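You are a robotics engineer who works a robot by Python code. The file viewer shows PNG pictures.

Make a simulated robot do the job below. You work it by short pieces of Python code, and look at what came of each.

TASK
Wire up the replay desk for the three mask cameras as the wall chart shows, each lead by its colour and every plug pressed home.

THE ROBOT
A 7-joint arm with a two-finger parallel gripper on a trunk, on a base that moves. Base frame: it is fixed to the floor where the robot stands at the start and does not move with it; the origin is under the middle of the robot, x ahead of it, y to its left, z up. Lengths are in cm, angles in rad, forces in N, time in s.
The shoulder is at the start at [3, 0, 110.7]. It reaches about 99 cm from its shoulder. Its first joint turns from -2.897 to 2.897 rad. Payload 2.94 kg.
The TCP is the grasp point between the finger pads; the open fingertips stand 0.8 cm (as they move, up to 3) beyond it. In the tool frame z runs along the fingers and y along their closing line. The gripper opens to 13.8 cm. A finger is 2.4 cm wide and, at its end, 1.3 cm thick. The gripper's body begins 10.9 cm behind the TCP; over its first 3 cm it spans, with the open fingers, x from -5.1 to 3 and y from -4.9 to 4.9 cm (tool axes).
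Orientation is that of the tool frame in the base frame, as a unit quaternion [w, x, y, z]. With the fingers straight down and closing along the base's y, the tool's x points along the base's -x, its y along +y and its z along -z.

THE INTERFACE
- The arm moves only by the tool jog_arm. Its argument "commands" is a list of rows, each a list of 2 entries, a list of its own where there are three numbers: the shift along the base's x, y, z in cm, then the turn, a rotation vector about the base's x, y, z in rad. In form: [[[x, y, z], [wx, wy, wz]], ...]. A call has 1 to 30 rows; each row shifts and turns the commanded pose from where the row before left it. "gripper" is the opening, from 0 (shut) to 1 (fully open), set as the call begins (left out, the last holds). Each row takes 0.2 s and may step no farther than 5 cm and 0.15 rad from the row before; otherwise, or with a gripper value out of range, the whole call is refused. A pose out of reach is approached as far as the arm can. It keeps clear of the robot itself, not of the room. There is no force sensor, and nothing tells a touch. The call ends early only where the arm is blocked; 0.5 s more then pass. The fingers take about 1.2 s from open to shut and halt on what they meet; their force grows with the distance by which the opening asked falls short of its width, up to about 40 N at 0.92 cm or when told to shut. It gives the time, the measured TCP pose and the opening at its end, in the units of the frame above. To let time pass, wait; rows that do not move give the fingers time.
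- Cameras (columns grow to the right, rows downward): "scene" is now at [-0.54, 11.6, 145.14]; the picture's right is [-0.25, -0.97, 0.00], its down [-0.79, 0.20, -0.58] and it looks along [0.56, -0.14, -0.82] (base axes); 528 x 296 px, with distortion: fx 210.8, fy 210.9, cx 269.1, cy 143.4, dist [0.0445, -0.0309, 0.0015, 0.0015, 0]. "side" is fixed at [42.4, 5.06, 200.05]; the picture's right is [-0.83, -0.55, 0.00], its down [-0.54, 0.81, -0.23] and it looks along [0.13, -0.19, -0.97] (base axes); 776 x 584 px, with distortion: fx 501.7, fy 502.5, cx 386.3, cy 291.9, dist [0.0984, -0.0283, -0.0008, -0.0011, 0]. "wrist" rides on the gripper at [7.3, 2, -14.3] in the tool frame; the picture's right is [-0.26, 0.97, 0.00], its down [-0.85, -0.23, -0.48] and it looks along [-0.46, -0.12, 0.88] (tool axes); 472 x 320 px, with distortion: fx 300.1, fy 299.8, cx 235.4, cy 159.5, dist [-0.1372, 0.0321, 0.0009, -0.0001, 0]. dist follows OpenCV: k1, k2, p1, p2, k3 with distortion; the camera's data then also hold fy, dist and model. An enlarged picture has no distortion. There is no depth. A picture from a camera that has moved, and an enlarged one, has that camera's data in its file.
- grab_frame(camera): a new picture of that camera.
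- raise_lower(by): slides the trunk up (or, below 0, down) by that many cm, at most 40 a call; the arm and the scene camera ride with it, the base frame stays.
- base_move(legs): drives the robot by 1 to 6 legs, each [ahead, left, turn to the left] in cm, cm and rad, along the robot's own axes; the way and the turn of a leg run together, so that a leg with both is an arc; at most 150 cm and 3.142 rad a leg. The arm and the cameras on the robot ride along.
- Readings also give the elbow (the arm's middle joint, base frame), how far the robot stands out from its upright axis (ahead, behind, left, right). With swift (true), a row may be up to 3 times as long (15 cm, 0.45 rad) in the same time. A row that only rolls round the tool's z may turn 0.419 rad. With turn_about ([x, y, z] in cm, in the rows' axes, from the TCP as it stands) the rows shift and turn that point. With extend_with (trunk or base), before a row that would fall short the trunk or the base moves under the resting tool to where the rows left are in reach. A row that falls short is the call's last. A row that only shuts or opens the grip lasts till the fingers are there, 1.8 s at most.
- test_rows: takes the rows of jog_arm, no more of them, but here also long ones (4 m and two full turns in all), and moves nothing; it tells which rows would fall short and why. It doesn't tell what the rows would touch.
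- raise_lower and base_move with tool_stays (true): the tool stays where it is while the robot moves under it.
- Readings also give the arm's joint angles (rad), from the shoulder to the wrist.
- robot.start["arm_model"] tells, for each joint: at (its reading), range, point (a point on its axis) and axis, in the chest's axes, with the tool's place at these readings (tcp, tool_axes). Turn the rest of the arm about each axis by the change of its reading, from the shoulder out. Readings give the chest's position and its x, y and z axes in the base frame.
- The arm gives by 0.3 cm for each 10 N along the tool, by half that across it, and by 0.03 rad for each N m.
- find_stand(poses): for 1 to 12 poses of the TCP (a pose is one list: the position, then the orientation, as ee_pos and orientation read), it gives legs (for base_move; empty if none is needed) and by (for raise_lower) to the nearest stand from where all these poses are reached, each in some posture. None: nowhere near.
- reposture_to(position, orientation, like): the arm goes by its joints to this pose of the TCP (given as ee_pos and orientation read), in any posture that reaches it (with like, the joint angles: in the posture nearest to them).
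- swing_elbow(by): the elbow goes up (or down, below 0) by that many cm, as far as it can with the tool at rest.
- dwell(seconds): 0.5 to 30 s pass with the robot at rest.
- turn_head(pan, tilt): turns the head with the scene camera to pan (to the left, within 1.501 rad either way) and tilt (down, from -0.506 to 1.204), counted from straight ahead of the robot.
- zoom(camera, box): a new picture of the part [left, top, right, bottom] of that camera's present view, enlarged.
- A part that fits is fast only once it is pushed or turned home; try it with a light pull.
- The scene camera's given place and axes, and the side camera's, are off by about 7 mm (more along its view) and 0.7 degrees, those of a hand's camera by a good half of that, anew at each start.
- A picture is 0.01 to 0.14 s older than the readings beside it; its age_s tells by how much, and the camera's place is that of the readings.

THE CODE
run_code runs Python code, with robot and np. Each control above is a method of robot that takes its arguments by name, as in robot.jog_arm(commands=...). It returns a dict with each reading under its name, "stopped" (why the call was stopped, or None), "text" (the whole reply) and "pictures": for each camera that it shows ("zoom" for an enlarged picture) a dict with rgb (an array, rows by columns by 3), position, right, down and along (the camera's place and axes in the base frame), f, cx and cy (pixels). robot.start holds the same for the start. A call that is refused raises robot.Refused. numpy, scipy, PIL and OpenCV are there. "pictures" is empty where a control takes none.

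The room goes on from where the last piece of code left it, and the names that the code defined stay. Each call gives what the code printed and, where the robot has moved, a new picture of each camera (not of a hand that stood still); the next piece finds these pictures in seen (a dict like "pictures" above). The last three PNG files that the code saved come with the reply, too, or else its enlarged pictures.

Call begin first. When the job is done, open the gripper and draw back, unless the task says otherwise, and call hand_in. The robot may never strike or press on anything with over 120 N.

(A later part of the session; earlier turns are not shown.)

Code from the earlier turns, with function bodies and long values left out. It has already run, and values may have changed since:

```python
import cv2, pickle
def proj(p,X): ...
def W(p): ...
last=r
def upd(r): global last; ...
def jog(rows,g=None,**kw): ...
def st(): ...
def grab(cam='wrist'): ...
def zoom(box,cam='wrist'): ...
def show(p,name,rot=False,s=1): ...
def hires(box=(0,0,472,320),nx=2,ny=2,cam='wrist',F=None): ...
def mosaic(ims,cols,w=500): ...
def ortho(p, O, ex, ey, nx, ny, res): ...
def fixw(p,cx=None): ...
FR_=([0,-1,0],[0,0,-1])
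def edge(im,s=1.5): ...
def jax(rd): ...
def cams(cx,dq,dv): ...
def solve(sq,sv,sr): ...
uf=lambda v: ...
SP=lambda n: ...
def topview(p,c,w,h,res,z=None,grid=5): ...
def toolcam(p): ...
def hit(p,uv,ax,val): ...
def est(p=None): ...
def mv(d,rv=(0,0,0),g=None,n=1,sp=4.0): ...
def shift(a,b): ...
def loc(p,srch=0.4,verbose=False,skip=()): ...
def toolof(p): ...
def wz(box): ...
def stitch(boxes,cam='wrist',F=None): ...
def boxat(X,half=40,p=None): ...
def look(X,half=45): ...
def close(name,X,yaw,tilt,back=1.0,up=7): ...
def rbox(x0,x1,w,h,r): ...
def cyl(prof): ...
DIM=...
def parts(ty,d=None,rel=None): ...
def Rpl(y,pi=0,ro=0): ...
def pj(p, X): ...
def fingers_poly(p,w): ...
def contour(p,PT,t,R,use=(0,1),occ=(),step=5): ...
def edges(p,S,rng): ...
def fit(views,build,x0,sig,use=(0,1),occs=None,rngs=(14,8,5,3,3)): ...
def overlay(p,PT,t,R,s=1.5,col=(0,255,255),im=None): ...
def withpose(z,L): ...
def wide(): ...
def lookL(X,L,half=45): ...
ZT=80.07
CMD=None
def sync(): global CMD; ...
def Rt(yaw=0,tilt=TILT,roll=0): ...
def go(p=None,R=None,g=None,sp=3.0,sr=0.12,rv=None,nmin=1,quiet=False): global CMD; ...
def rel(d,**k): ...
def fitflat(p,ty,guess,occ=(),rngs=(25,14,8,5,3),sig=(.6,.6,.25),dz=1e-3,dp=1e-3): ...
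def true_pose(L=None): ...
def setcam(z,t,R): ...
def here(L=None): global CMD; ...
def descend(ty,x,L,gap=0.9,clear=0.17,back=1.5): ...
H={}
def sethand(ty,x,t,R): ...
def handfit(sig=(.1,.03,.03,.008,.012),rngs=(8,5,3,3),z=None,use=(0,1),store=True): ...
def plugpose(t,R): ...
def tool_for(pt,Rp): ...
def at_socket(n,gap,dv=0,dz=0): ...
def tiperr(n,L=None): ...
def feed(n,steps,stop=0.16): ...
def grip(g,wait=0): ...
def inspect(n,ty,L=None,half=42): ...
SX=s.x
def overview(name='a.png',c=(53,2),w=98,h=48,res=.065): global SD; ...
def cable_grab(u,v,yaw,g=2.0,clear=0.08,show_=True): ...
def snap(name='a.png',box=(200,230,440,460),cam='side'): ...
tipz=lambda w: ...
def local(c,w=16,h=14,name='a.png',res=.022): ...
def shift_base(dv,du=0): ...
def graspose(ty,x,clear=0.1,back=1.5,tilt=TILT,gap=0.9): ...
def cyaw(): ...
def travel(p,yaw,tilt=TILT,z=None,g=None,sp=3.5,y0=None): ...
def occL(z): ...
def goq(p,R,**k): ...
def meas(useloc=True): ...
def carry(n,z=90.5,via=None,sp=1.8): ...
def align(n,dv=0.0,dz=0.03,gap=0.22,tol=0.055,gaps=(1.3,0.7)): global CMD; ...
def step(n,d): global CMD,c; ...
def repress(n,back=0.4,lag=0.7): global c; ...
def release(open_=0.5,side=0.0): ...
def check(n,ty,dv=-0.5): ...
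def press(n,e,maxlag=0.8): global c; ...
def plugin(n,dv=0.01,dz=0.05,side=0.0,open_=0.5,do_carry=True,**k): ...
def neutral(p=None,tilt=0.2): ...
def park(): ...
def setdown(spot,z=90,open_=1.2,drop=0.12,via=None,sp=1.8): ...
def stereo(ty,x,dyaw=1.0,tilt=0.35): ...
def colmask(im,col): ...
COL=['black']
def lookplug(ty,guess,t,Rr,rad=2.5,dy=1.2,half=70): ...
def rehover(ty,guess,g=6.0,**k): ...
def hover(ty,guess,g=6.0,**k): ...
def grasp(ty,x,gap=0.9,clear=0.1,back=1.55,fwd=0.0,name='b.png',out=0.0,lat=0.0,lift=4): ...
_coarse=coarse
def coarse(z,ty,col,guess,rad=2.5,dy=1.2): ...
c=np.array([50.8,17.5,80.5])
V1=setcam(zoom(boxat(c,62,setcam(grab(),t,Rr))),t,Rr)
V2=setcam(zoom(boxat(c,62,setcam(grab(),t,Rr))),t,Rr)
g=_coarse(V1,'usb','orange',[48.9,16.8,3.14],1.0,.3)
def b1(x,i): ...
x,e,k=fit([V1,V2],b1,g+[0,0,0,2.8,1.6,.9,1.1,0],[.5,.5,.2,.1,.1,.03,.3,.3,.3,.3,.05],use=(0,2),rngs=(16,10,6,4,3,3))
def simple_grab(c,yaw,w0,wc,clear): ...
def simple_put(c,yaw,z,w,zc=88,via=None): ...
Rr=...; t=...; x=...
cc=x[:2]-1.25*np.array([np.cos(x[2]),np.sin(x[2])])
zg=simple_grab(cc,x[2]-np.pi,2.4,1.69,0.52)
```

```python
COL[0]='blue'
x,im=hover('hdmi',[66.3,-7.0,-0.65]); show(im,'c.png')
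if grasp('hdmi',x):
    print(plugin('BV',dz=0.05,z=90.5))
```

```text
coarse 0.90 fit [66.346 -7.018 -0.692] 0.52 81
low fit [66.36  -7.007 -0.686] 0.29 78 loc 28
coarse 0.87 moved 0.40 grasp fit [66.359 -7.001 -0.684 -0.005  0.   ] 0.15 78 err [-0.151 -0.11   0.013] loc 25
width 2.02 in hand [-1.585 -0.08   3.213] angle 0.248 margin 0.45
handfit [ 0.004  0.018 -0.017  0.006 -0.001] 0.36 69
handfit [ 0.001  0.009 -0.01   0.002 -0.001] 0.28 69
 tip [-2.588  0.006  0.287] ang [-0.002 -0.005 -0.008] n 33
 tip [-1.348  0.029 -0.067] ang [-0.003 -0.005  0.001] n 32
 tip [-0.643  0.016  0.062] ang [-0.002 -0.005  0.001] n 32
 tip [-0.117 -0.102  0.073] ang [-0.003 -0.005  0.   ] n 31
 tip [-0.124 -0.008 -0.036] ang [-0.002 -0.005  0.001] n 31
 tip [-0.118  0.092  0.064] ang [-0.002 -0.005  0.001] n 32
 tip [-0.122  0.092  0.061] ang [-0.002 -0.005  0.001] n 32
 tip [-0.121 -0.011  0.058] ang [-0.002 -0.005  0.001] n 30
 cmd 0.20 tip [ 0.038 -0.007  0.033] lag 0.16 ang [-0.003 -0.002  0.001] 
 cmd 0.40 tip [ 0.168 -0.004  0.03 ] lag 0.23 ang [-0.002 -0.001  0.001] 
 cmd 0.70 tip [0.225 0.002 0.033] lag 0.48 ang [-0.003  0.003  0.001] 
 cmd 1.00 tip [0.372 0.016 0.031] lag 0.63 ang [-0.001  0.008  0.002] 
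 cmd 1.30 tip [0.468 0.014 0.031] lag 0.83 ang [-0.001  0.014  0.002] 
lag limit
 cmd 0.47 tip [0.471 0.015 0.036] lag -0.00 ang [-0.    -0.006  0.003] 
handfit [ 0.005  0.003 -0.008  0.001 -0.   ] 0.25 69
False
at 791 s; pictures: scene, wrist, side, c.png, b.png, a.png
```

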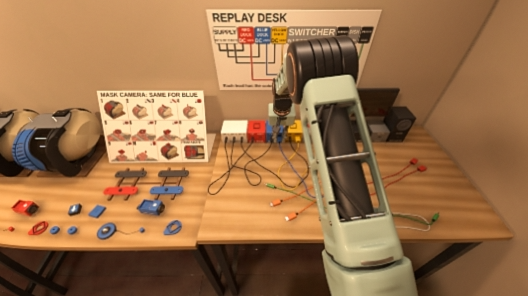

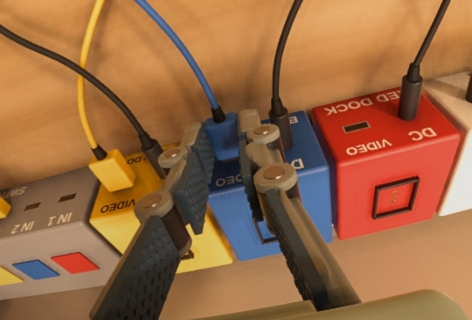

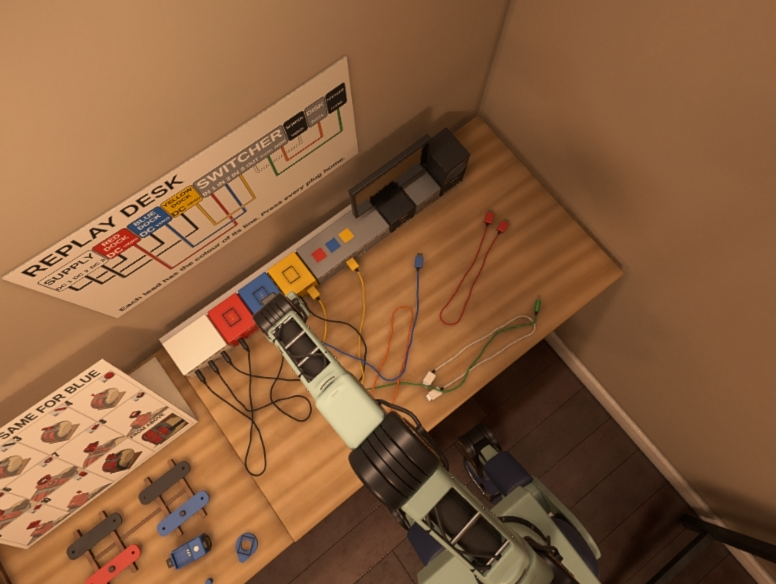

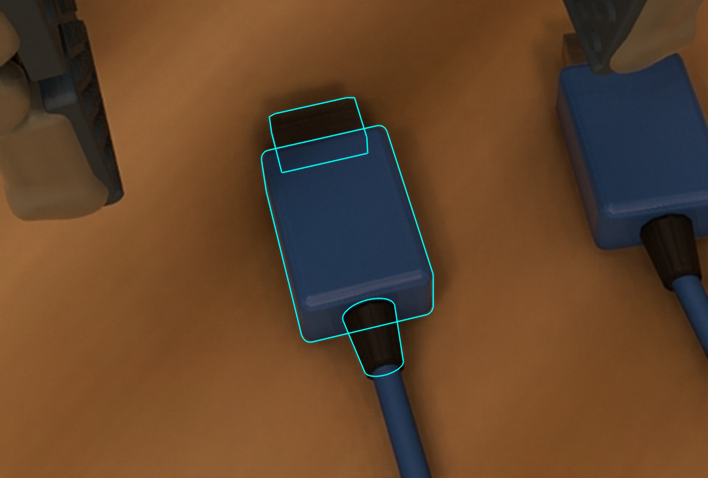

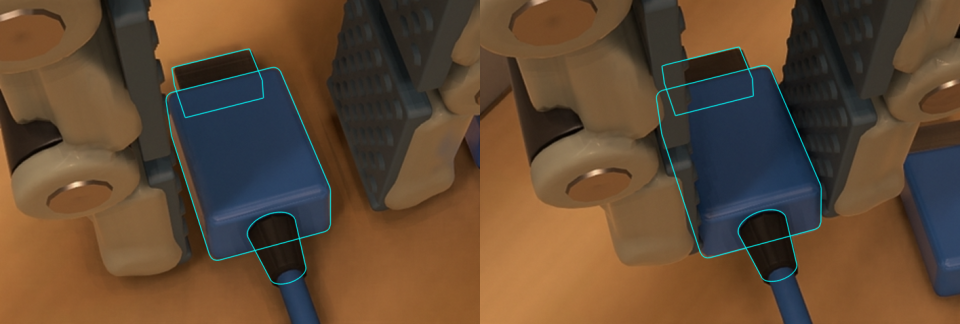

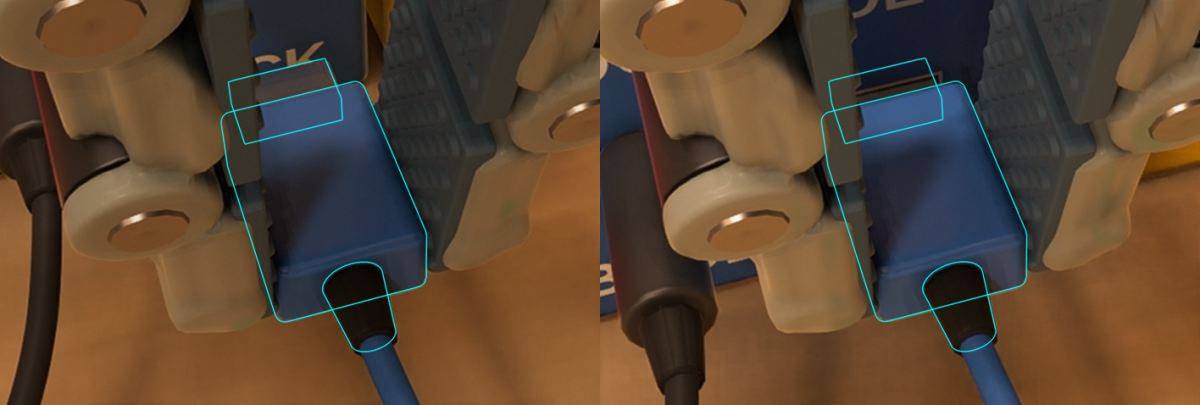

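```python
def push_on(n,maxlag=1.05):
    global c
    T=DIM[H['ty']]['T']; e,a,L,TP=tiperr(n); c=e[0]; e=step(n,[.6,0,0]); prev=e[0]; ok=False
    while True:
        e=step(n,[.15,0,0]); lag=c-e[0]
        if e[0]>T-0.13 and e[0]-prev<0.035 and lag>0.55: print('home'); ok=True; break
        if lag>maxlag or last['stopped']: print('lag limit'); break
        prev=e[0]
    step(n,[-(c-e[0]),0,0]); return ok
ok=push_on('BV'); im2,_=handfit(store=False)
if ok:
    release(0.5); im3,z=check('BV','hdmi'); show(mosaic([im2,z['rgb'][::-1,::-1]],2,500),'a.png')
```

```text
cmd 1.07 tip [0.472 0.013 0.034] lag 0.60 ang [-0.001  0.01   0.003] 
 cmd 1.22 tip [0.473 0.013 0.032] lag 0.75 ang [-0.001  0.013  0.003] 
 cmd 1.37 tip [0.728 0.012 0.03 ] lag 0.64 ang [-0.001  0.012  0.003] 
 cmd 1.52 tip [0.875 0.011 0.028] lag 0.65 ang [-0.001  0.011  0.003] 
 cmd 1.67 tip [0.877 0.01  0.026] lag 0.79 ang [-0.001  0.014  0.003] 
home
 cmd 0.88 tip [0.879 0.011 0.037] lag -0.00 ang [-0.001 -0.005  0.002] 
handfit [ 0.006  0.003 -0.008  0.002  0.   ] 0.26 69
BV body front vs face [-0.001 -0.005  0.    -0.001 -0.003] 0.56 113
at 798 s; pictures: scene, wrist, side, a.png
```

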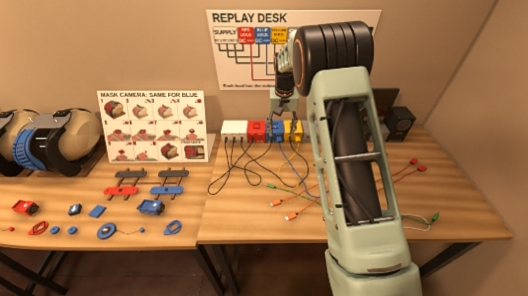

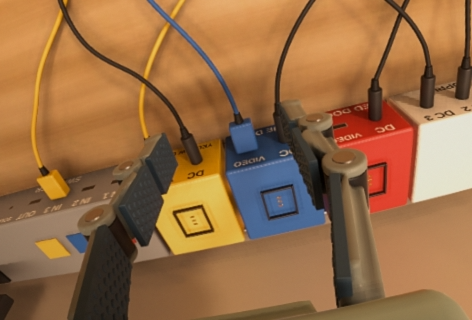

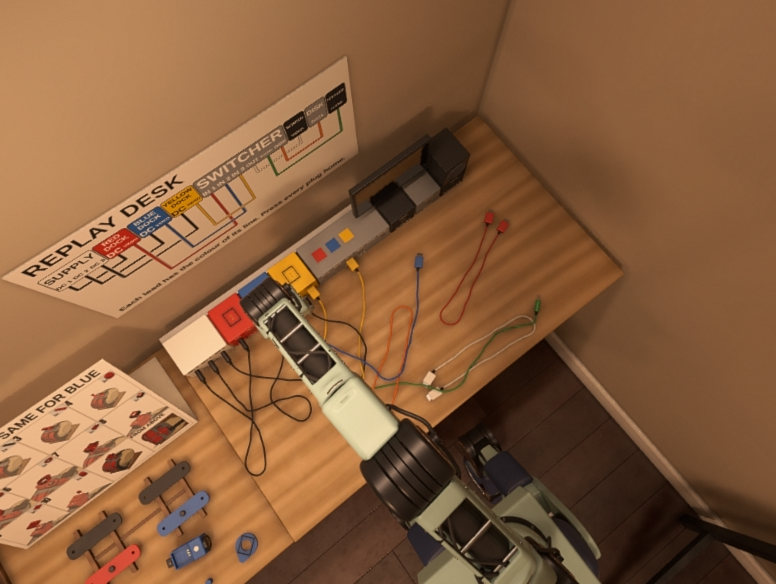

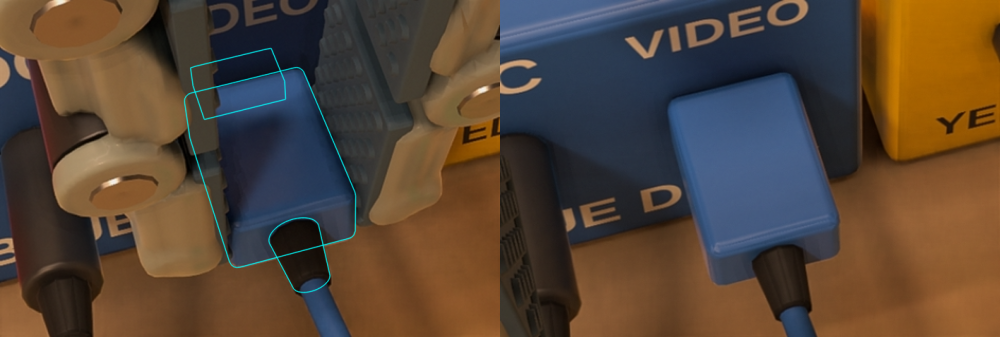

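```python
def press(n,e,maxlag=1.05):
    global c
    T=DIM[H['ty']]['T']; c=e[0]; prev=e[0]; d=min(0.6,0.2-e[0]); ok=False
    while True:
        e=step(n,[d,0,0]); lag=c-e[0]
        if last['stopped']: break
        if e[0]<0.12 and lag>0.3: print('BLOCKED at the mouth'); break
        if e[0]>T-0.13 and e[0]-prev<0.035 and lag>0.55: print('home'); ok=True; break
        if lag>maxlag: print('lag limit'); break
        prev=e[0]; d=0.2 if (e[0]<0.15 or e[0]>T-.2 or lag>.55) else 0.3
    e=step(n,[-(c-e[0]),0,0]); return ok
def align(n,dv=0.0,dz=0.03,gap=0.22,tol=0.06,gaps=(1.6,0.7),side=0.0):
    global CMD
    seq=list(gaps)+[gap]*6
    for k,g in enumerate(seq):
        e,a,L,(t,R)=tiperr(n); CMD=[t,R]
        if k>=len(gaps) or k==0: print(' tip',e,'ang',a,'n',L['n'])
        if L['n']<6: print('no lock'); return None
        if k>len(gaps) and abs(e[1]-dv)<tol and abs(e[2]-dz)<tol and e[0]>-gap-.15: return e
        p_,R_=at_socket(n,g,dv+(side*1.8 if k<len(gaps) else 0),dz); d=p_-t
        if k>len(gaps): d[0]=0 if e[0]>-gap-.15 else d[0]; d[np.abs(d)<tol*.8]=0
        goq(t+d,R_); upd(robot.dwell(seconds=.5))
    e,a,L,(t,R)=tiperr(n); CMD=[t,R]; print(' tip',e); return e
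def release(open_=0.5,side=0.0):
    if side:
        jog([[list(map(float,W([0,side,0]))),[0,0,0]]],(DIM[H['ty']]['W']+open_)/13.8); upd(robot.dwell(seconds=.8))
    else: grip(DIM[H['ty']]['W']+open_,.5)
    print('open',last['width']); here(wide()); Rr=CMD[1]
    rel(-Rr[:,2]*2.0,sp=0.7); rel(-Rr[:,2]*3.0,sp=1.5)
def plugin(n,dv=0.01,dz=0.05,side=0.0,open_=0.5,do_carry=True,**k):
    ty=H['ty']
    if do_carry and not carry(n,**k): print('carry failed'); return False
    im,_=handfit(); e=align(n,dv,dz,side=side)
    if e is None: show(im,'a.png'); return False
    ok=press(n,e); im2,_=handfit(store=False)
    if not ok: show(mosaic([im,im2],2,600),'a.png'); return False
    release(open_,side); im3,z=check(n,ty); show(mosaic([im2,z['rgb'][::-1,::-1]],2,500),'a.png'); return True
x,im=hover('hdmi',[63.5,-10.8,-0.73])
if grasp('hdmi',x):
    print(plugin('IN2',dv=0.03,side=0.12,open_=0.42,z=90))
```

```text
coarse 0.90 fit [ 63.438 -10.953  -0.804] 0.45 80
low fit [ 63.452 -10.941  -0.796] 0.16 68 loc 24
coarse 0.88 moved 0.41 grasp fit [ 63.451 -10.945  -0.796  -0.01    0.001] 0.21 87 err [ 0.078  0.013 -0.107] loc 18
width 2.0 in hand [-1.547 -0.08   3.073] angle 0.243 margin 0.38
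handfit [ 0.009  0.014 -0.019  0.007 -0.002] 0.38 71
handfit [ 0.011  0.005 -0.008  0.003 -0.001] 0.33 71
 tip [-2.557 -0.054  0.038] ang [-0.005 -0.009 -0.01 ] n 33
 tip [-0.701  0.249 -0.016] ang [-0.004  0.004  0.004] n 30
 tip [-0.114 -0.055 -0.023] ang [-0.004  0.005  0.004] n 30
 tip [-0.098  0.097  0.011] ang [-0.004  0.004  0.004] n 31
 tip [-0.097  0.094  0.015] ang [-0.004  0.004  0.004] n 31
 tip [-0.098 -0.007  0.004] ang [-0.004  0.004  0.004] n 31
 cmd 0.20 tip [ 0.101 -0.012  0.028] lag 0.10 ang [-0.004  0.006  0.004] 
 cmd 0.40 tip [ 0.212 -0.007  0.032] lag 0.19 ang [-0.004  0.01   0.004] 
 cmd 0.70 tip [0.307 0.011 0.03 ] lag 0.39 ang [-0.003  0.013  0.004] 
 cmd 1.00 tip [0.429 0.015 0.029] lag 0.57 ang [-0.003  0.017  0.004] 
 cmd 1.20 tip [0.683 0.029 0.024] lag 0.52 ang [-0.005  0.014  0.003] 
 cmd 1.50 tip [0.885 0.034 0.021] lag 0.61 ang [-0.004  0.018  0.004] 
 cmd 1.70 tip [0.887 0.033 0.019] lag 0.81 ang [-0.004  0.019  0.003] 
home
 cmd 0.89 tip [0.889 0.033 0.031] lag -0.00 ang [-0.005  0.004  0.004] 
handfit [ 0.021  0.009 -0.016  0.005 -0.001] 0.35 71
open 2.4
IN2 body front vs face [ 0.027  0.018 -0.002 -0.003  0.008] 0.43 113
True
at 828 s; pictures: scene, wrist, side, b.png, a.png
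```

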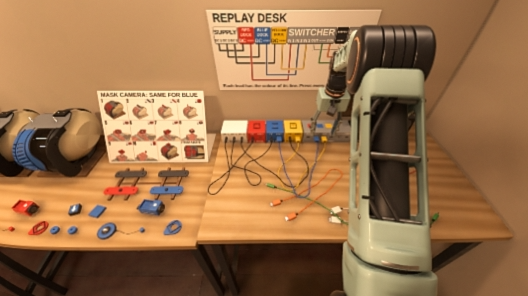

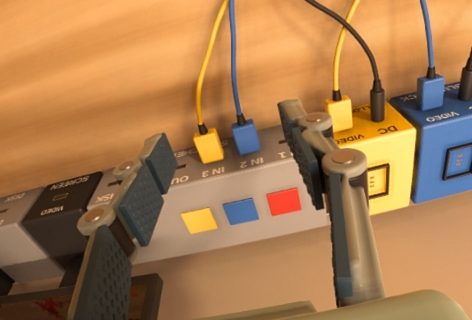

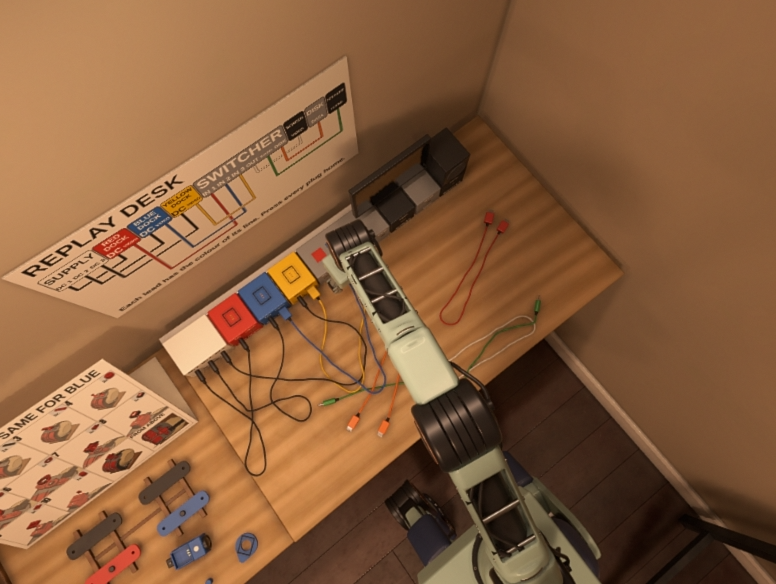

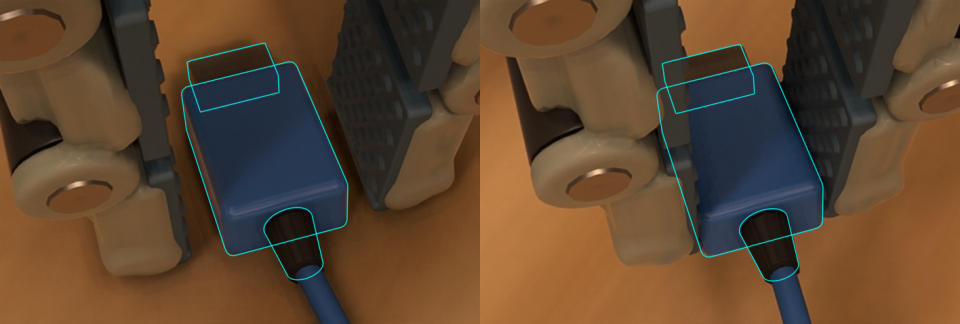

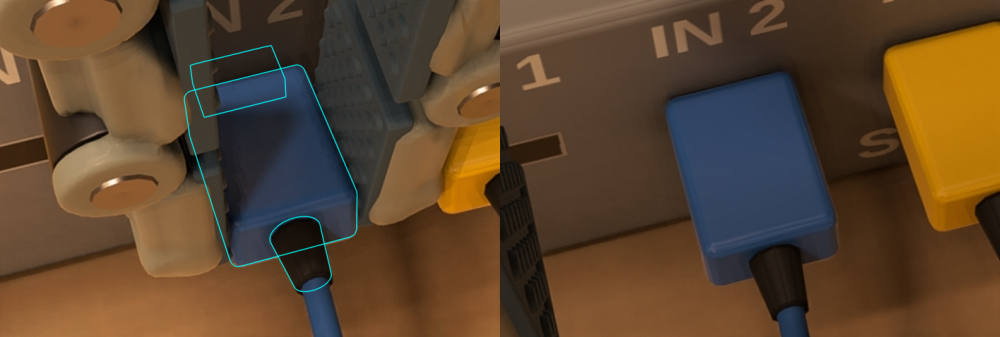

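```python
COL[0]='red'; neutral()
r=hover('hdmi',[61.5,-32.3,-0.98]); st()
if r:
    x,im=r
    if grasp('hdmi',x): print(plugin('IN1',dv=0.03,side=0.12,open_=0.42,z=90.5,via=[([62,-12,91],-.5)]))
```

```text
coarse 0.91 fit [ 61.418 -32.149  -0.947] 0.16 80
t 834.1 uvz [ 60.292 -30.339  88.06 ] yaw,tilt,roll [-0.978, 0.255, 0.0] w 5.99 q [0.515, 1.077, -0.309, 0.93, 0.236, 0.922, 0.215] chest [  1.006  16.164 110.64 ]
low fit [ 61.423 -32.156  -0.945] 0.25 77 loc 13
coarse 0.86 moved 0.36 grasp fit [ 61.421 -32.146  -0.945  -0.005   0.   ] 0.12 91 err [ 0.112  0.11  -0.102] loc 13
width 2.0 in hand [-1.596 -0.08   3.089] angle 0.246 margin 0.43
handfit [ 0.007  0.018 -0.017  0.007 -0.003] 0.26 71
handfit [ 0.015  0.012 -0.016  0.003  0.001] 0.3 70
 tip [-2.595 -0.063  0.046] ang [-0.007 -0.005 -0.005] n 37
 tip [-0.678  0.166  0.025] ang [ 0.002 -0.005 -0.005] n 34
 tip [-0.171  0.017  0.033] ang [ 0.002 -0.005 -0.005] n 33
 cmd 0.20 tip [0.127 0.009 0.035] lag 0.07 ang [ 0.002 -0.002 -0.005] 
 cmd 0.40 tip [0.211 0.008 0.036] lag 0.19 ang [ 0.002  0.    -0.005] 
 cmd 0.70 tip [0.346 0.018 0.036] lag 0.35 ang [ 0.003  0.004 -0.005] 
 cmd 1.00 tip [0.442 0.017 0.035] lag 0.56 ang [ 0.003  0.008 -0.005] 
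 cmd 1.20 tip [0.741 0.017 0.034] lag 0.46 ang [ 0.002  0.007 -0.005] 
 cmd 1.40 tip [0.873 0.016 0.033] lag 0.53 ang [ 0.002  0.005 -0.004] 
 cmd 1.60 tip [0.876 0.017 0.03 ] lag 0.72 ang [ 0.002  0.01  -0.003] 
home
 cmd 0.88 tip [0.877 0.015 0.04 ] lag -0.00 ang [ 0.002 -0.005 -0.003] 
handfit [-0.006  0.008 -0.01   0.002  0.001] 0.26 70
open 2.4
IN1 body front vs face [ 0.004 -0.002 -0.    -0.005 -0.   ] 0.25 114
True
at 860 s; pictures: scene, wrist, side, b.png, a.png
```

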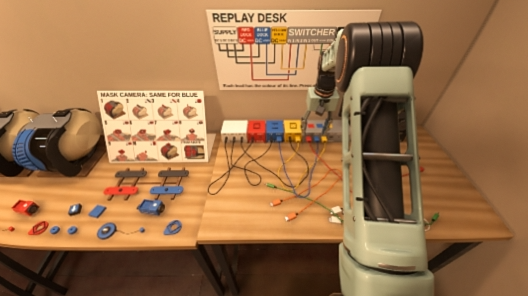

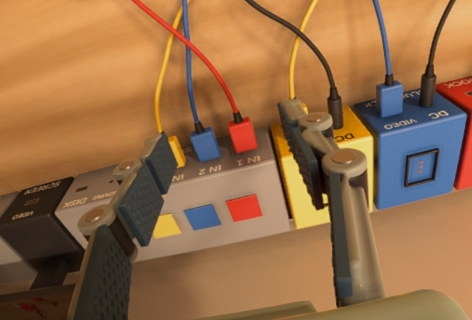

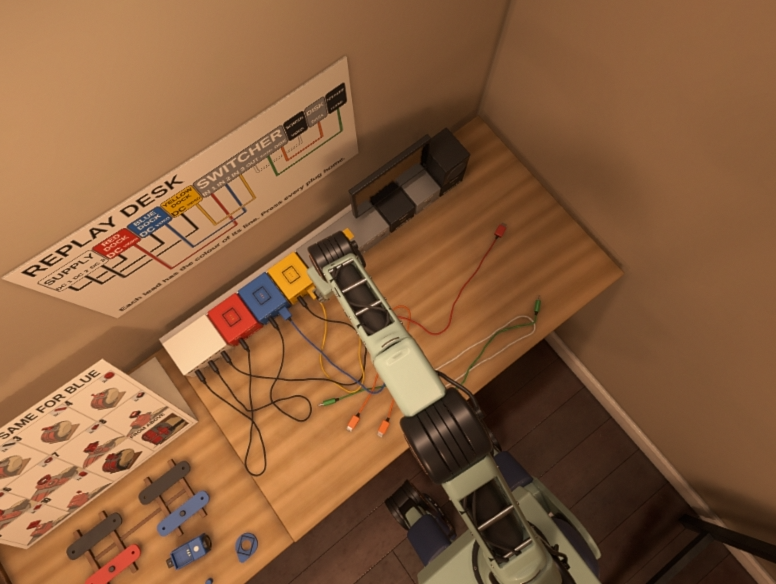

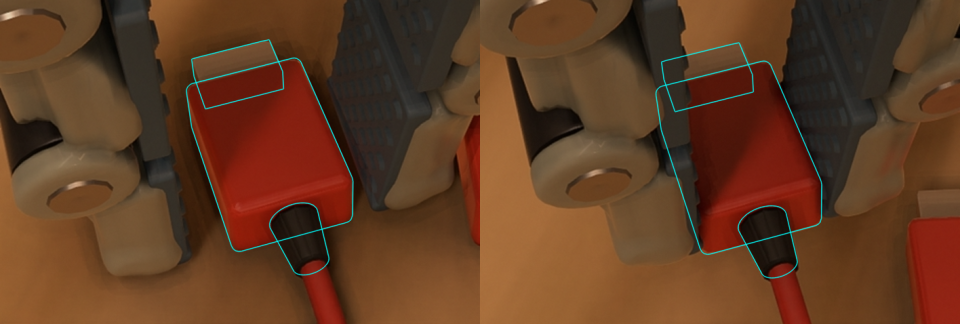

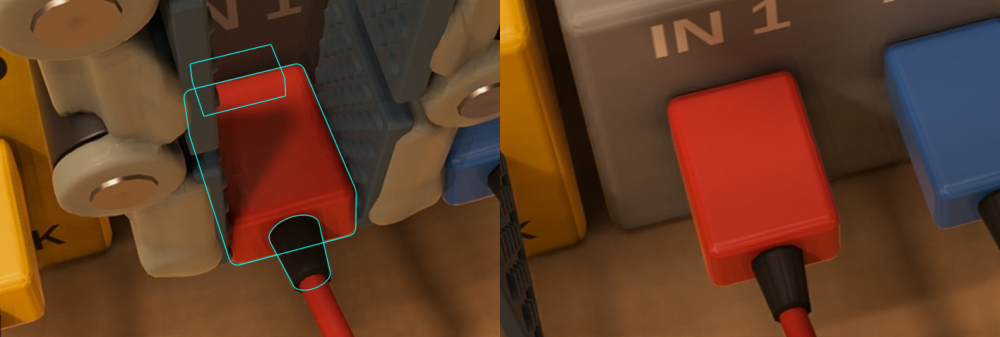

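```python
def sideguess(ty,col,guess,rad=3,dy=1.0):
    c=np.array([guess[0],guess[1],ZT+.6]); uv=proj(fixw(seen['side'],SX),W(c))[0]
    z=fixw(zoom([uv[0]-65,uv[1]-49,uv[0]+65,uv[1]+49],'side'),SX); g=_coarse(z,ty,col,guess,rad,dy); print(np.round(g,2)); return g
g=sideguess('hdmi','red',[57.5,-33,-1.1]); neutral()
r=hover('hdmi',g); st()
if r:
    x,im=r
    if grasp('hdmi',x):
        print(plugin('RV',z=93,via=[([52,-10,100],-.3),([52,15,102],0.4),([58,29,96],0.3)]))
```

```text
coarse 0.90 [ 57.   -32.41  -1.15]
coarse 0.90 fit [ 56.814 -32.273  -1.181] 0.22 82
t 866.8 uvz [ 56.187 -30.407  87.72 ] yaw,tilt,roll [-1.152, 0.256, 0.002] w 5.98 q [0.485, 0.991, -0.368, 1.124, 0.26, 0.843, 0.332] chest [  1.095  16.183 110.66 ]
low fit [ 56.82  -32.253  -1.18 ] 0.17 72 loc 8
coarse 0.87 moved 0.29 grasp fit [ 56.837 -32.17   -1.179  -0.006  -0.   ] 0.19 81 err [-0.087  0.007 -0.057] loc 5
width 2.03 in hand [-1.531 -0.08   3.128] angle 0.249 margin 0.38
handfit [-0.015  0.007 -0.013  0.003 -0.004] 0.33 71
handfit [-0.012  0.007 -0.013  0.003  0.001] 0.26 71
 tip [-2.429  0.005 -0.089] ang [-0.002 -0.01  -0.001] n 27
 tip [-0.7   -0.095 -0.045] ang [-0.003  0.003 -0.001] n 26
 tip [-0.133  0.018  0.124] ang [-0.003  0.002 -0.001] n 27
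 tip [-0.139  0.018  0.017] ang [-0.003  0.003 -0.001] n 27
 cmd 0.20 tip [0.013 0.015 0.034] lag 0.19 ang [-0.003  0.007 -0.001] 
 cmd 0.40 tip [0.147 0.014 0.032] lag 0.25 ang [-0.003  0.008 -0.001] 
 cmd 0.60 tip [0.293 0.022 0.031] lag 0.31 ang [-0.003  0.011 -0.   ] 
 cmd 0.90 tip [0.389 0.021 0.03 ] lag 0.51 ang [-0.003  0.014  0.   ] 
 cmd 1.20 tip [0.459 0.017 0.028] lag 0.74 ang [-0.002  0.019  0.001] 
 cmd 1.40 tip [0.853 0.015 0.022] lag 0.55 ang [-0.001  0.017  0.001] 
 cmd 1.60 tip [0.858 0.015 0.021] lag 0.74 ang [-0.002  0.018  0.001] 
home
 cmd 0.86 tip [0.861 0.015 0.029] lag -0.00 ang [-0.002  0.005  0.   ] 
handfit [-0.025  0.    -0.008  0.001  0.002] 0.32 71
open 2.47
RV body front vs face [ 0.007 -0.002 -0.    -0.002  0.   ] 0.3 114
True
at 900 s; pictures: scene, wrist, side, b.png, a.png
```

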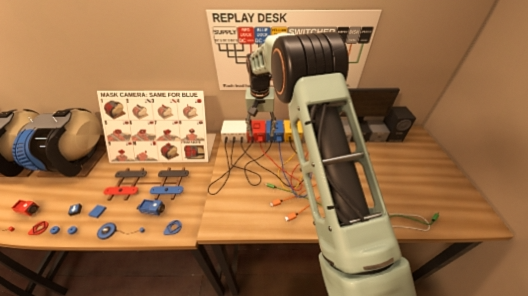

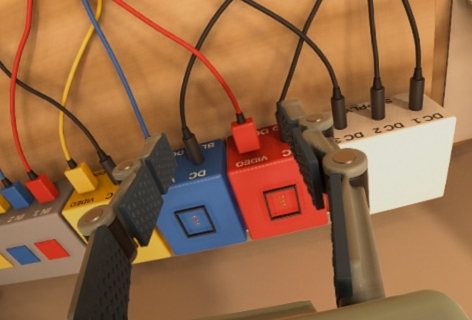

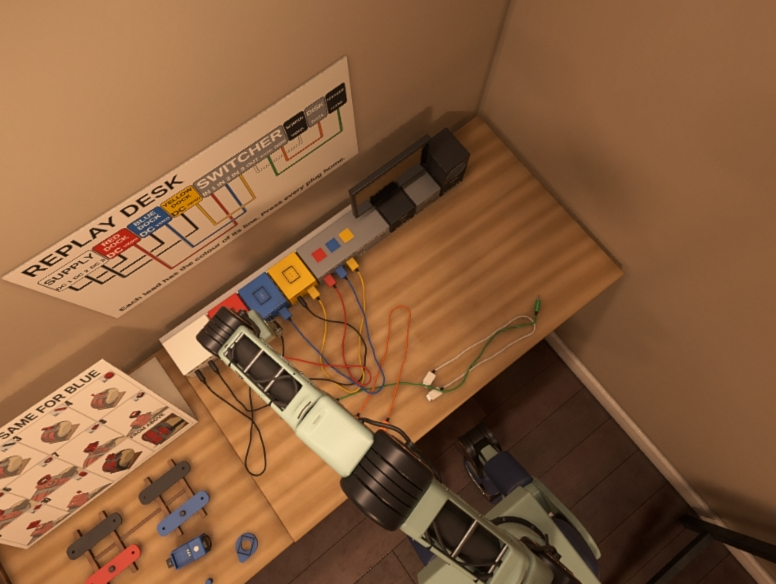

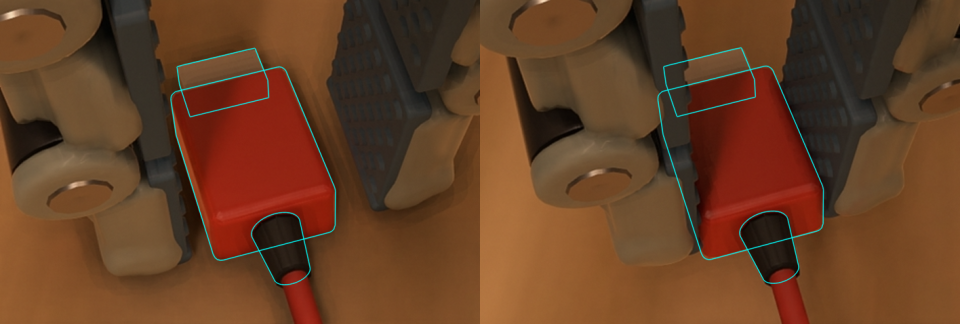

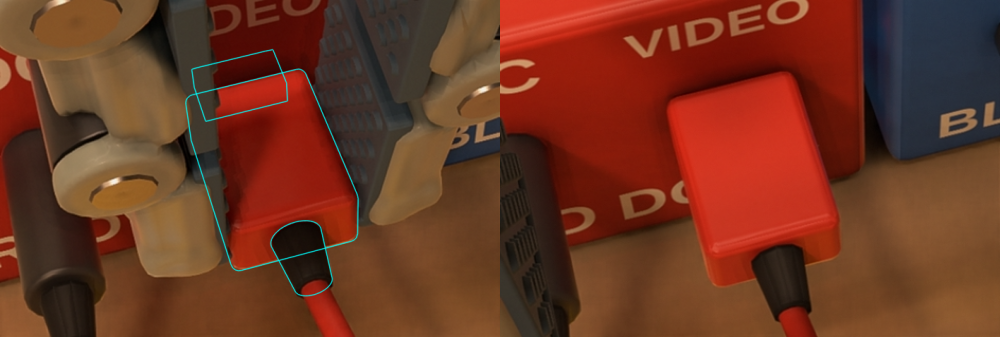

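```python
neutral(); shift_base(-14); park(); overview('a.png',c=(52,0),w=76,h=46,res=.055); st()
```

```text
None base [1.118 2.5  ] -0.328
t 907.2 uvz [ 27.72  -19.858 106.14 ] yaw,tilt,roll [0.003, 0.006, -0.001] w 7.05 q [0.351, -0.103, -0.368, 2.155, -0.038, 1.079, -0.71] chest [  0.86    2.201 110.7  ]
at 907 s; pictures: scene, wrist, side, a.png
```

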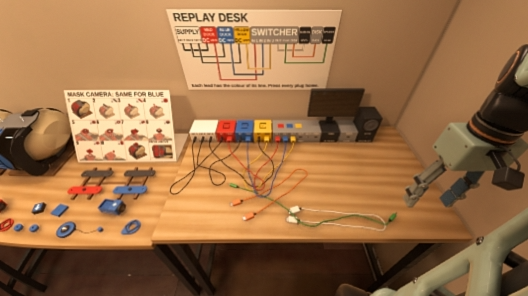

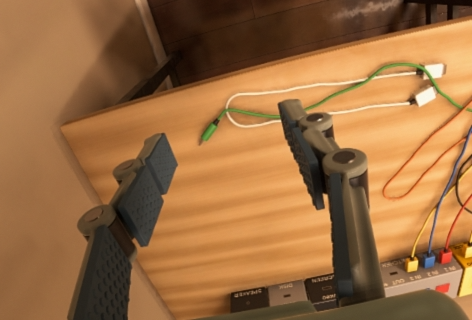

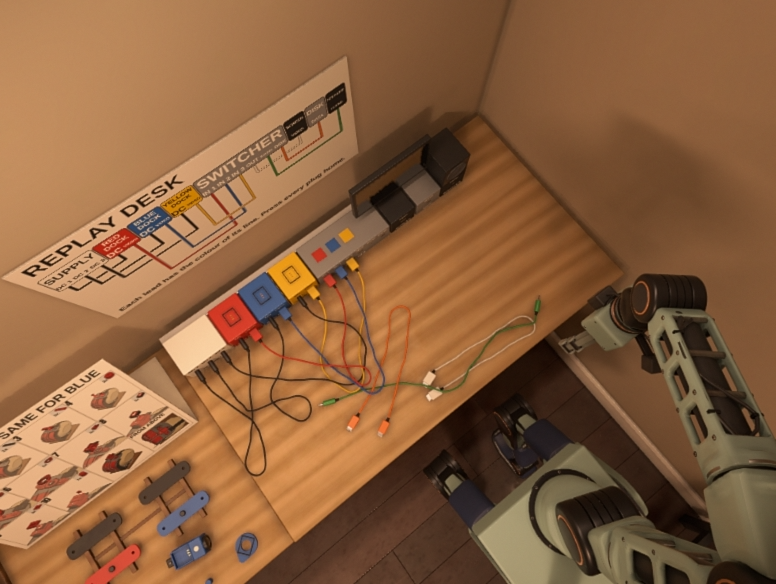

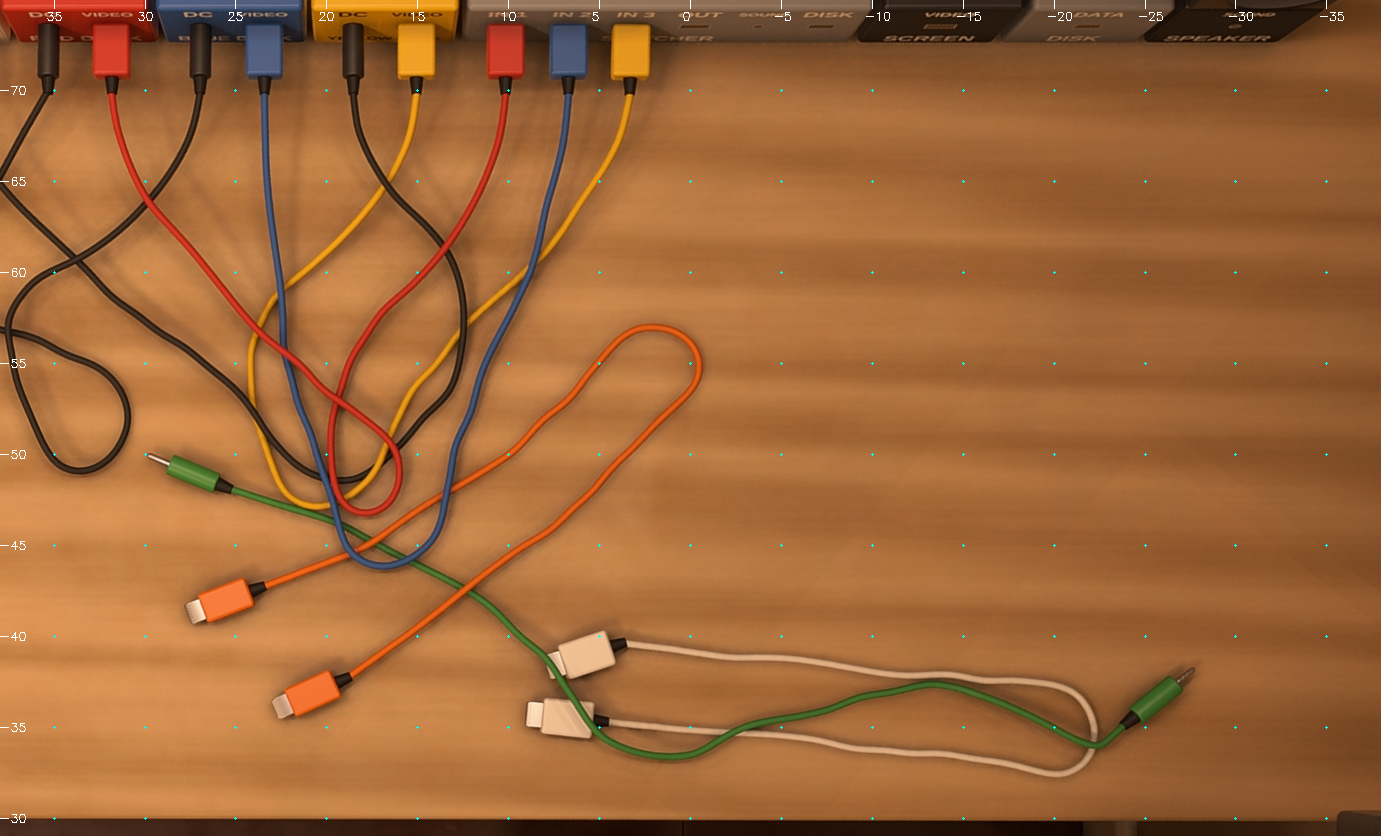

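```python
travel([52,-15,100],0,0.5,g=13.8); t,Rr,n=meas(); Va=setcam(fixw(hires(box=(0,100,472,320),nx=3,ny=2)),t,Rr)
travel([54,-27,100],0.25,0.5); t,Rr,n=meas(); Vb=setcam(fixw(hires(box=(0,100,472,320),nx=3,ny=2)),t,Rr)
ims=[]
for V in (Va,Vb):
    row=[]
    for u in (72.7,76.0):
        im=ortho(V,[u,-19,94],*FR_,700,480,.05).copy()
        for zz in range(84,106,2): y=int((94-zz)/.05+240); cv2.line(im,(0,y),(12,y),(255,255,255)); cv2.line(im,(688,y),(700,y),(255,255,255)); cv2.putText(im,str(zz),(14,y+4),0,.4,(255,255,255))
        row.append(im)
    ims+=row
show(mosaic(ims,2,700),'a.png')
```

```text
at 912 s; pictures: scene, wrist, side, a.png
```

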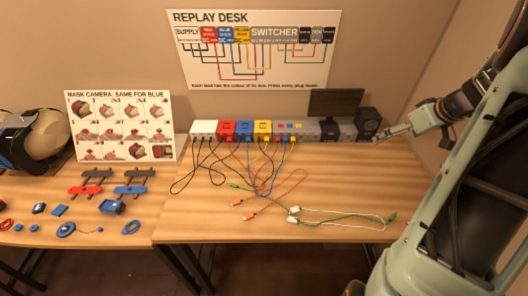

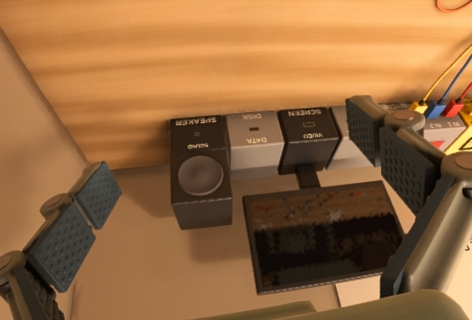

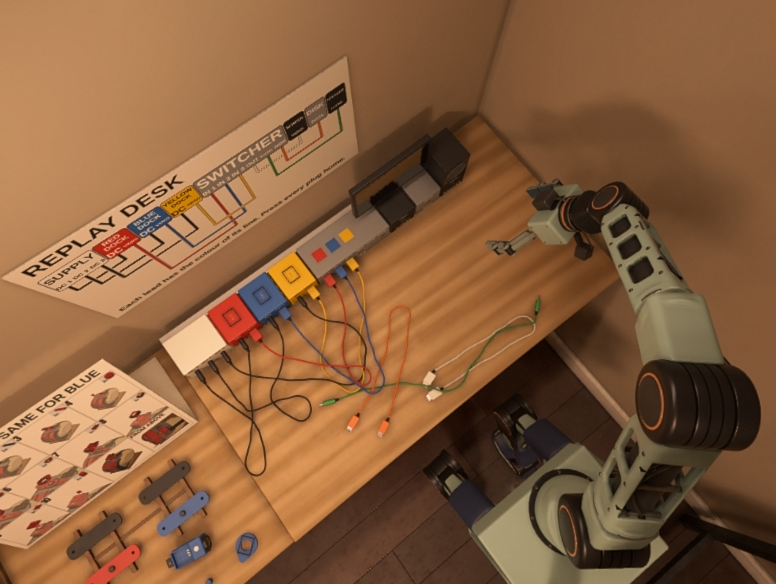

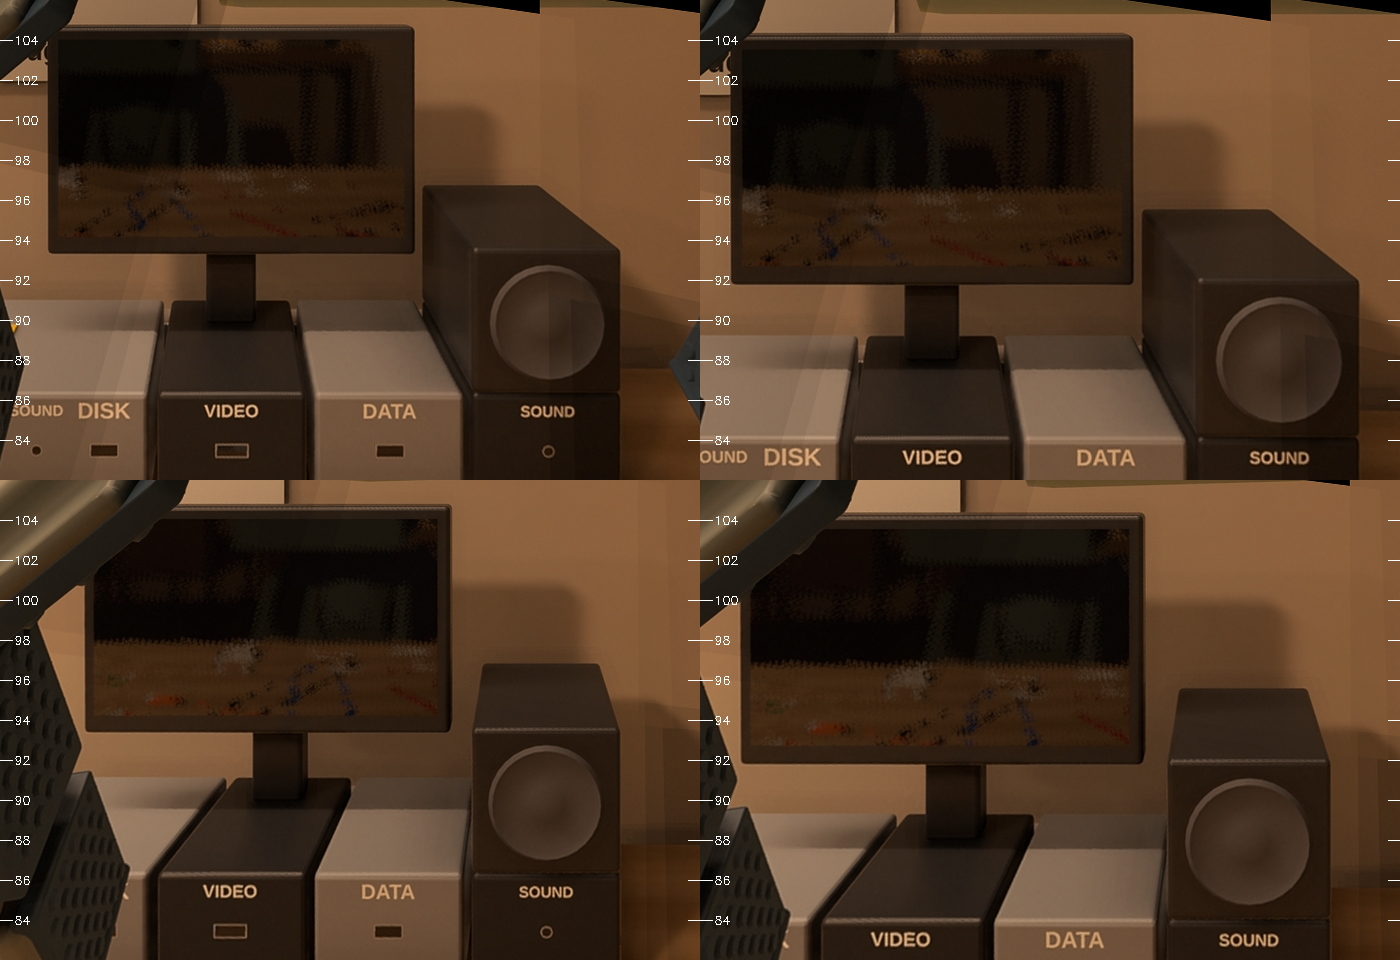

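```python
COL[0]='orange'; neutral()
r=hover('usb',[36.3,22.2,1.93]); st()
if r:
    x,im=r; show(im,'c.png')
    if grasp('usb',x):
        print(plugin('DAT',z=91,via=[([42,5,96],0.6),([55,-14,94],-0.3)]))
```

```text
coarse 0.95 fit [36.339 22.14   1.983] 0.37 78
t 919.5 uvz [37.003 19.814 87.77 ] yaw,tilt,roll [1.93, 0.25, 0.007] w 6.04 q [-0.12, 0.396, 0.223, 2.225, 0.305, 0.565, -1.868] chest [  0.914   2.293 110.63 ]
low fit [36.326 22.26   1.988] 0.27 77 loc 0
coarse 0.86 moved 0.34 grasp fit [36.216 22.16   1.99  -0.025 -0.001] 0.27 74 err [ 0.05  -0.026  0.028] loc 0
width 1.75 in hand [-1.519 -0.08   3.218] angle 0.253 margin 0.40
handfit [ 0.041 -0.002  0.005 -0.     0.006] 0.22 66
handfit [ 0.047  0.03  -0.009  0.013  0.005] 0.36 66
 tip [-2.617  0.344  0.125] ang [ 0.004 -0.001  0.012] n 24
 tip [-0.697  0.012  0.087] ang [ 0.003 -0.002  0.003] n 24
 tip [-0.202 -0.088  0.077] ang [ 0.003 -0.001  0.002] n 24
 tip [-0.201  0.015  0.073] ang [ 0.003 -0.002  0.003] n 24
 cmd 0.20 tip [ 0.122 -0.011  0.015] lag 0.08 ang [0.003 0.001 0.002] 
 cmd 0.40 tip [0.209 0.004 0.016] lag 0.19 ang [0.005 0.006 0.003] 
 cmd 0.70 tip [0.345 0.038 0.014] lag 0.36 ang [0.005 0.01  0.004] 
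 cmd 1.00 tip [0.412 0.035 0.013] lag 0.59 ang [0.007 0.013 0.006] 
 cmd 1.20 tip [0.462 0.036 0.013] lag 0.74 ang [0.006 0.015 0.004] 
 cmd 1.40 tip [0.697 0.04  0.01 ] lag 0.70 ang [0.004 0.014 0.002] 
 cmd 1.60 tip [0.897 0.037 0.005] lag 0.70 ang [0.006 0.015 0.003] 
 cmd 1.80 tip [0.901 0.037 0.004] lag 0.90 ang [0.006 0.017 0.003] 
home
 cmd 0.90 tip [0.901 0.037 0.016] lag -0.00 ang [ 0.001 -0.     0.002] 
handfit [ 0.03   0.009 -0.002  0.007  0.005] 0.48 66
open 2.22
DAT body front vs face [ 0.017 -0.005 -0.    -0.008  0.005] 0.22 109
True
at 951 s; pictures: scene, wrist, side, c.png, b.png, a.png
```

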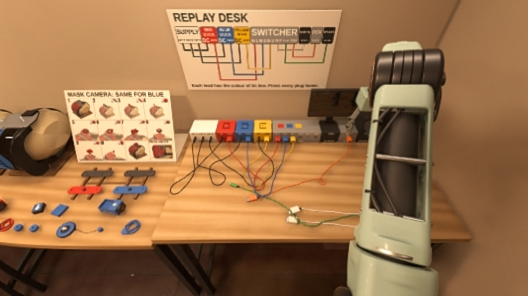

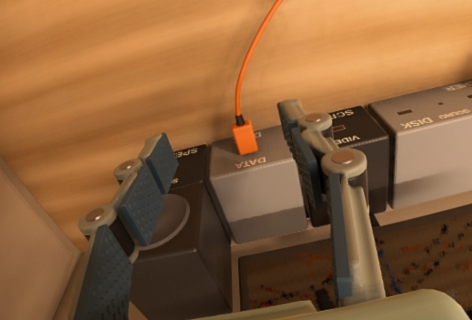

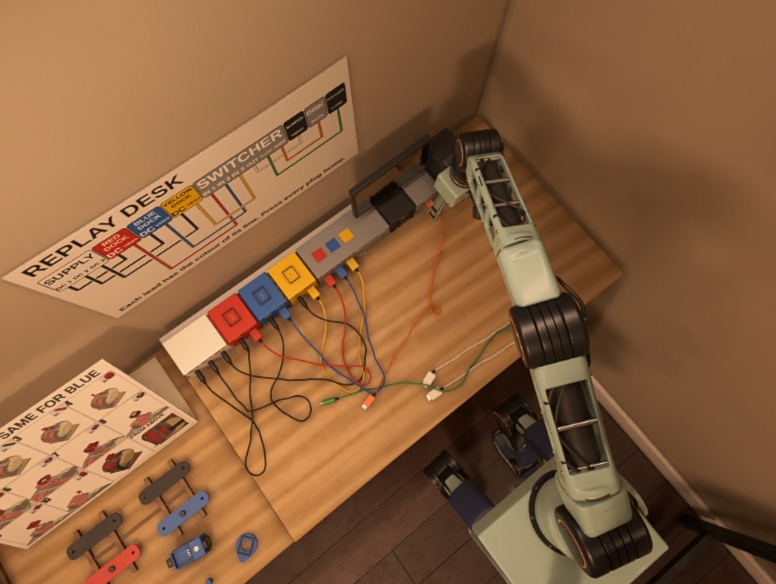

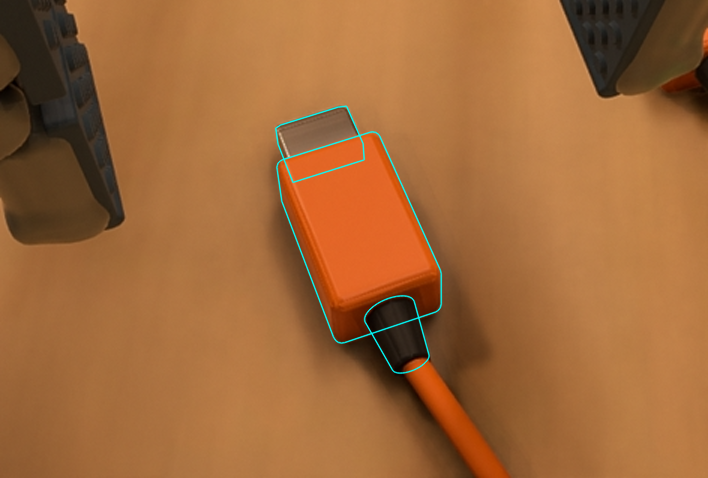

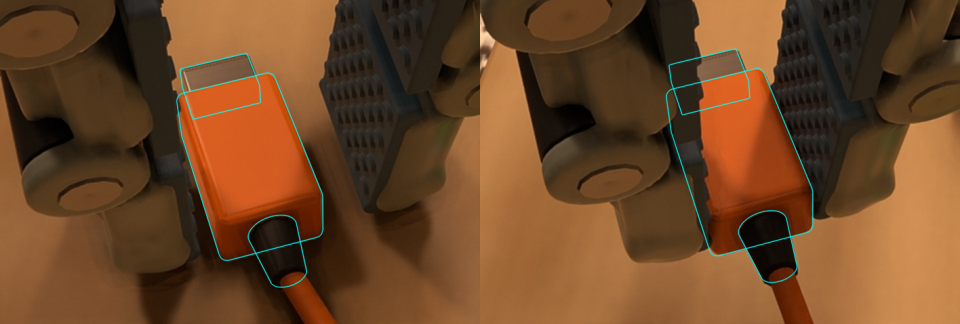

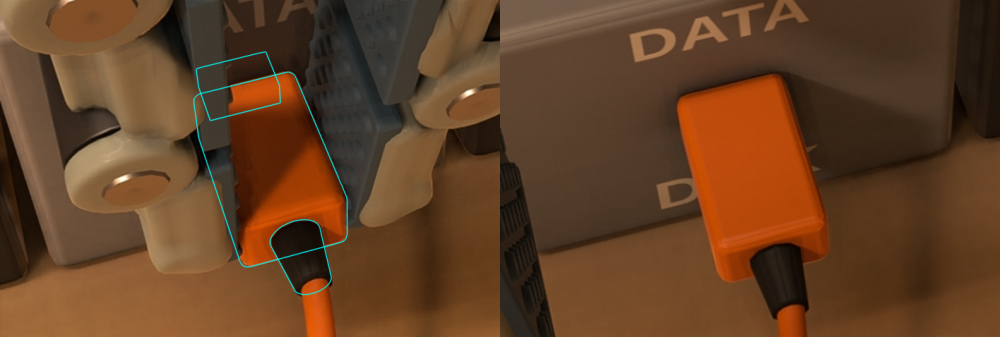

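```python
snap('c.png',(320,280,490,420),'side')
g=sideguess('usb','orange',[42.3,21.2,2.0],rad=3.5); neutral()
r=hover('usb',g); st(); x,im=r; show(im,'a.png')
```

```text
coarse 0.24 [43.21 21.29  1.8 ]
coarse 0.80 fit [43.153 21.394  1.797] 0.32 76
t 960.4 uvz [43.529 19.307 87.87 ] yaw,tilt,roll [1.803, 0.255, 0.001] w 6.05 q [0.038, 0.504, 0.347, 2.053, 0.159, 0.607, -1.674] chest [  0.885   2.221 110.72 ]
at 960 s; pictures: scene, wrist, side, c.png, a.png
```

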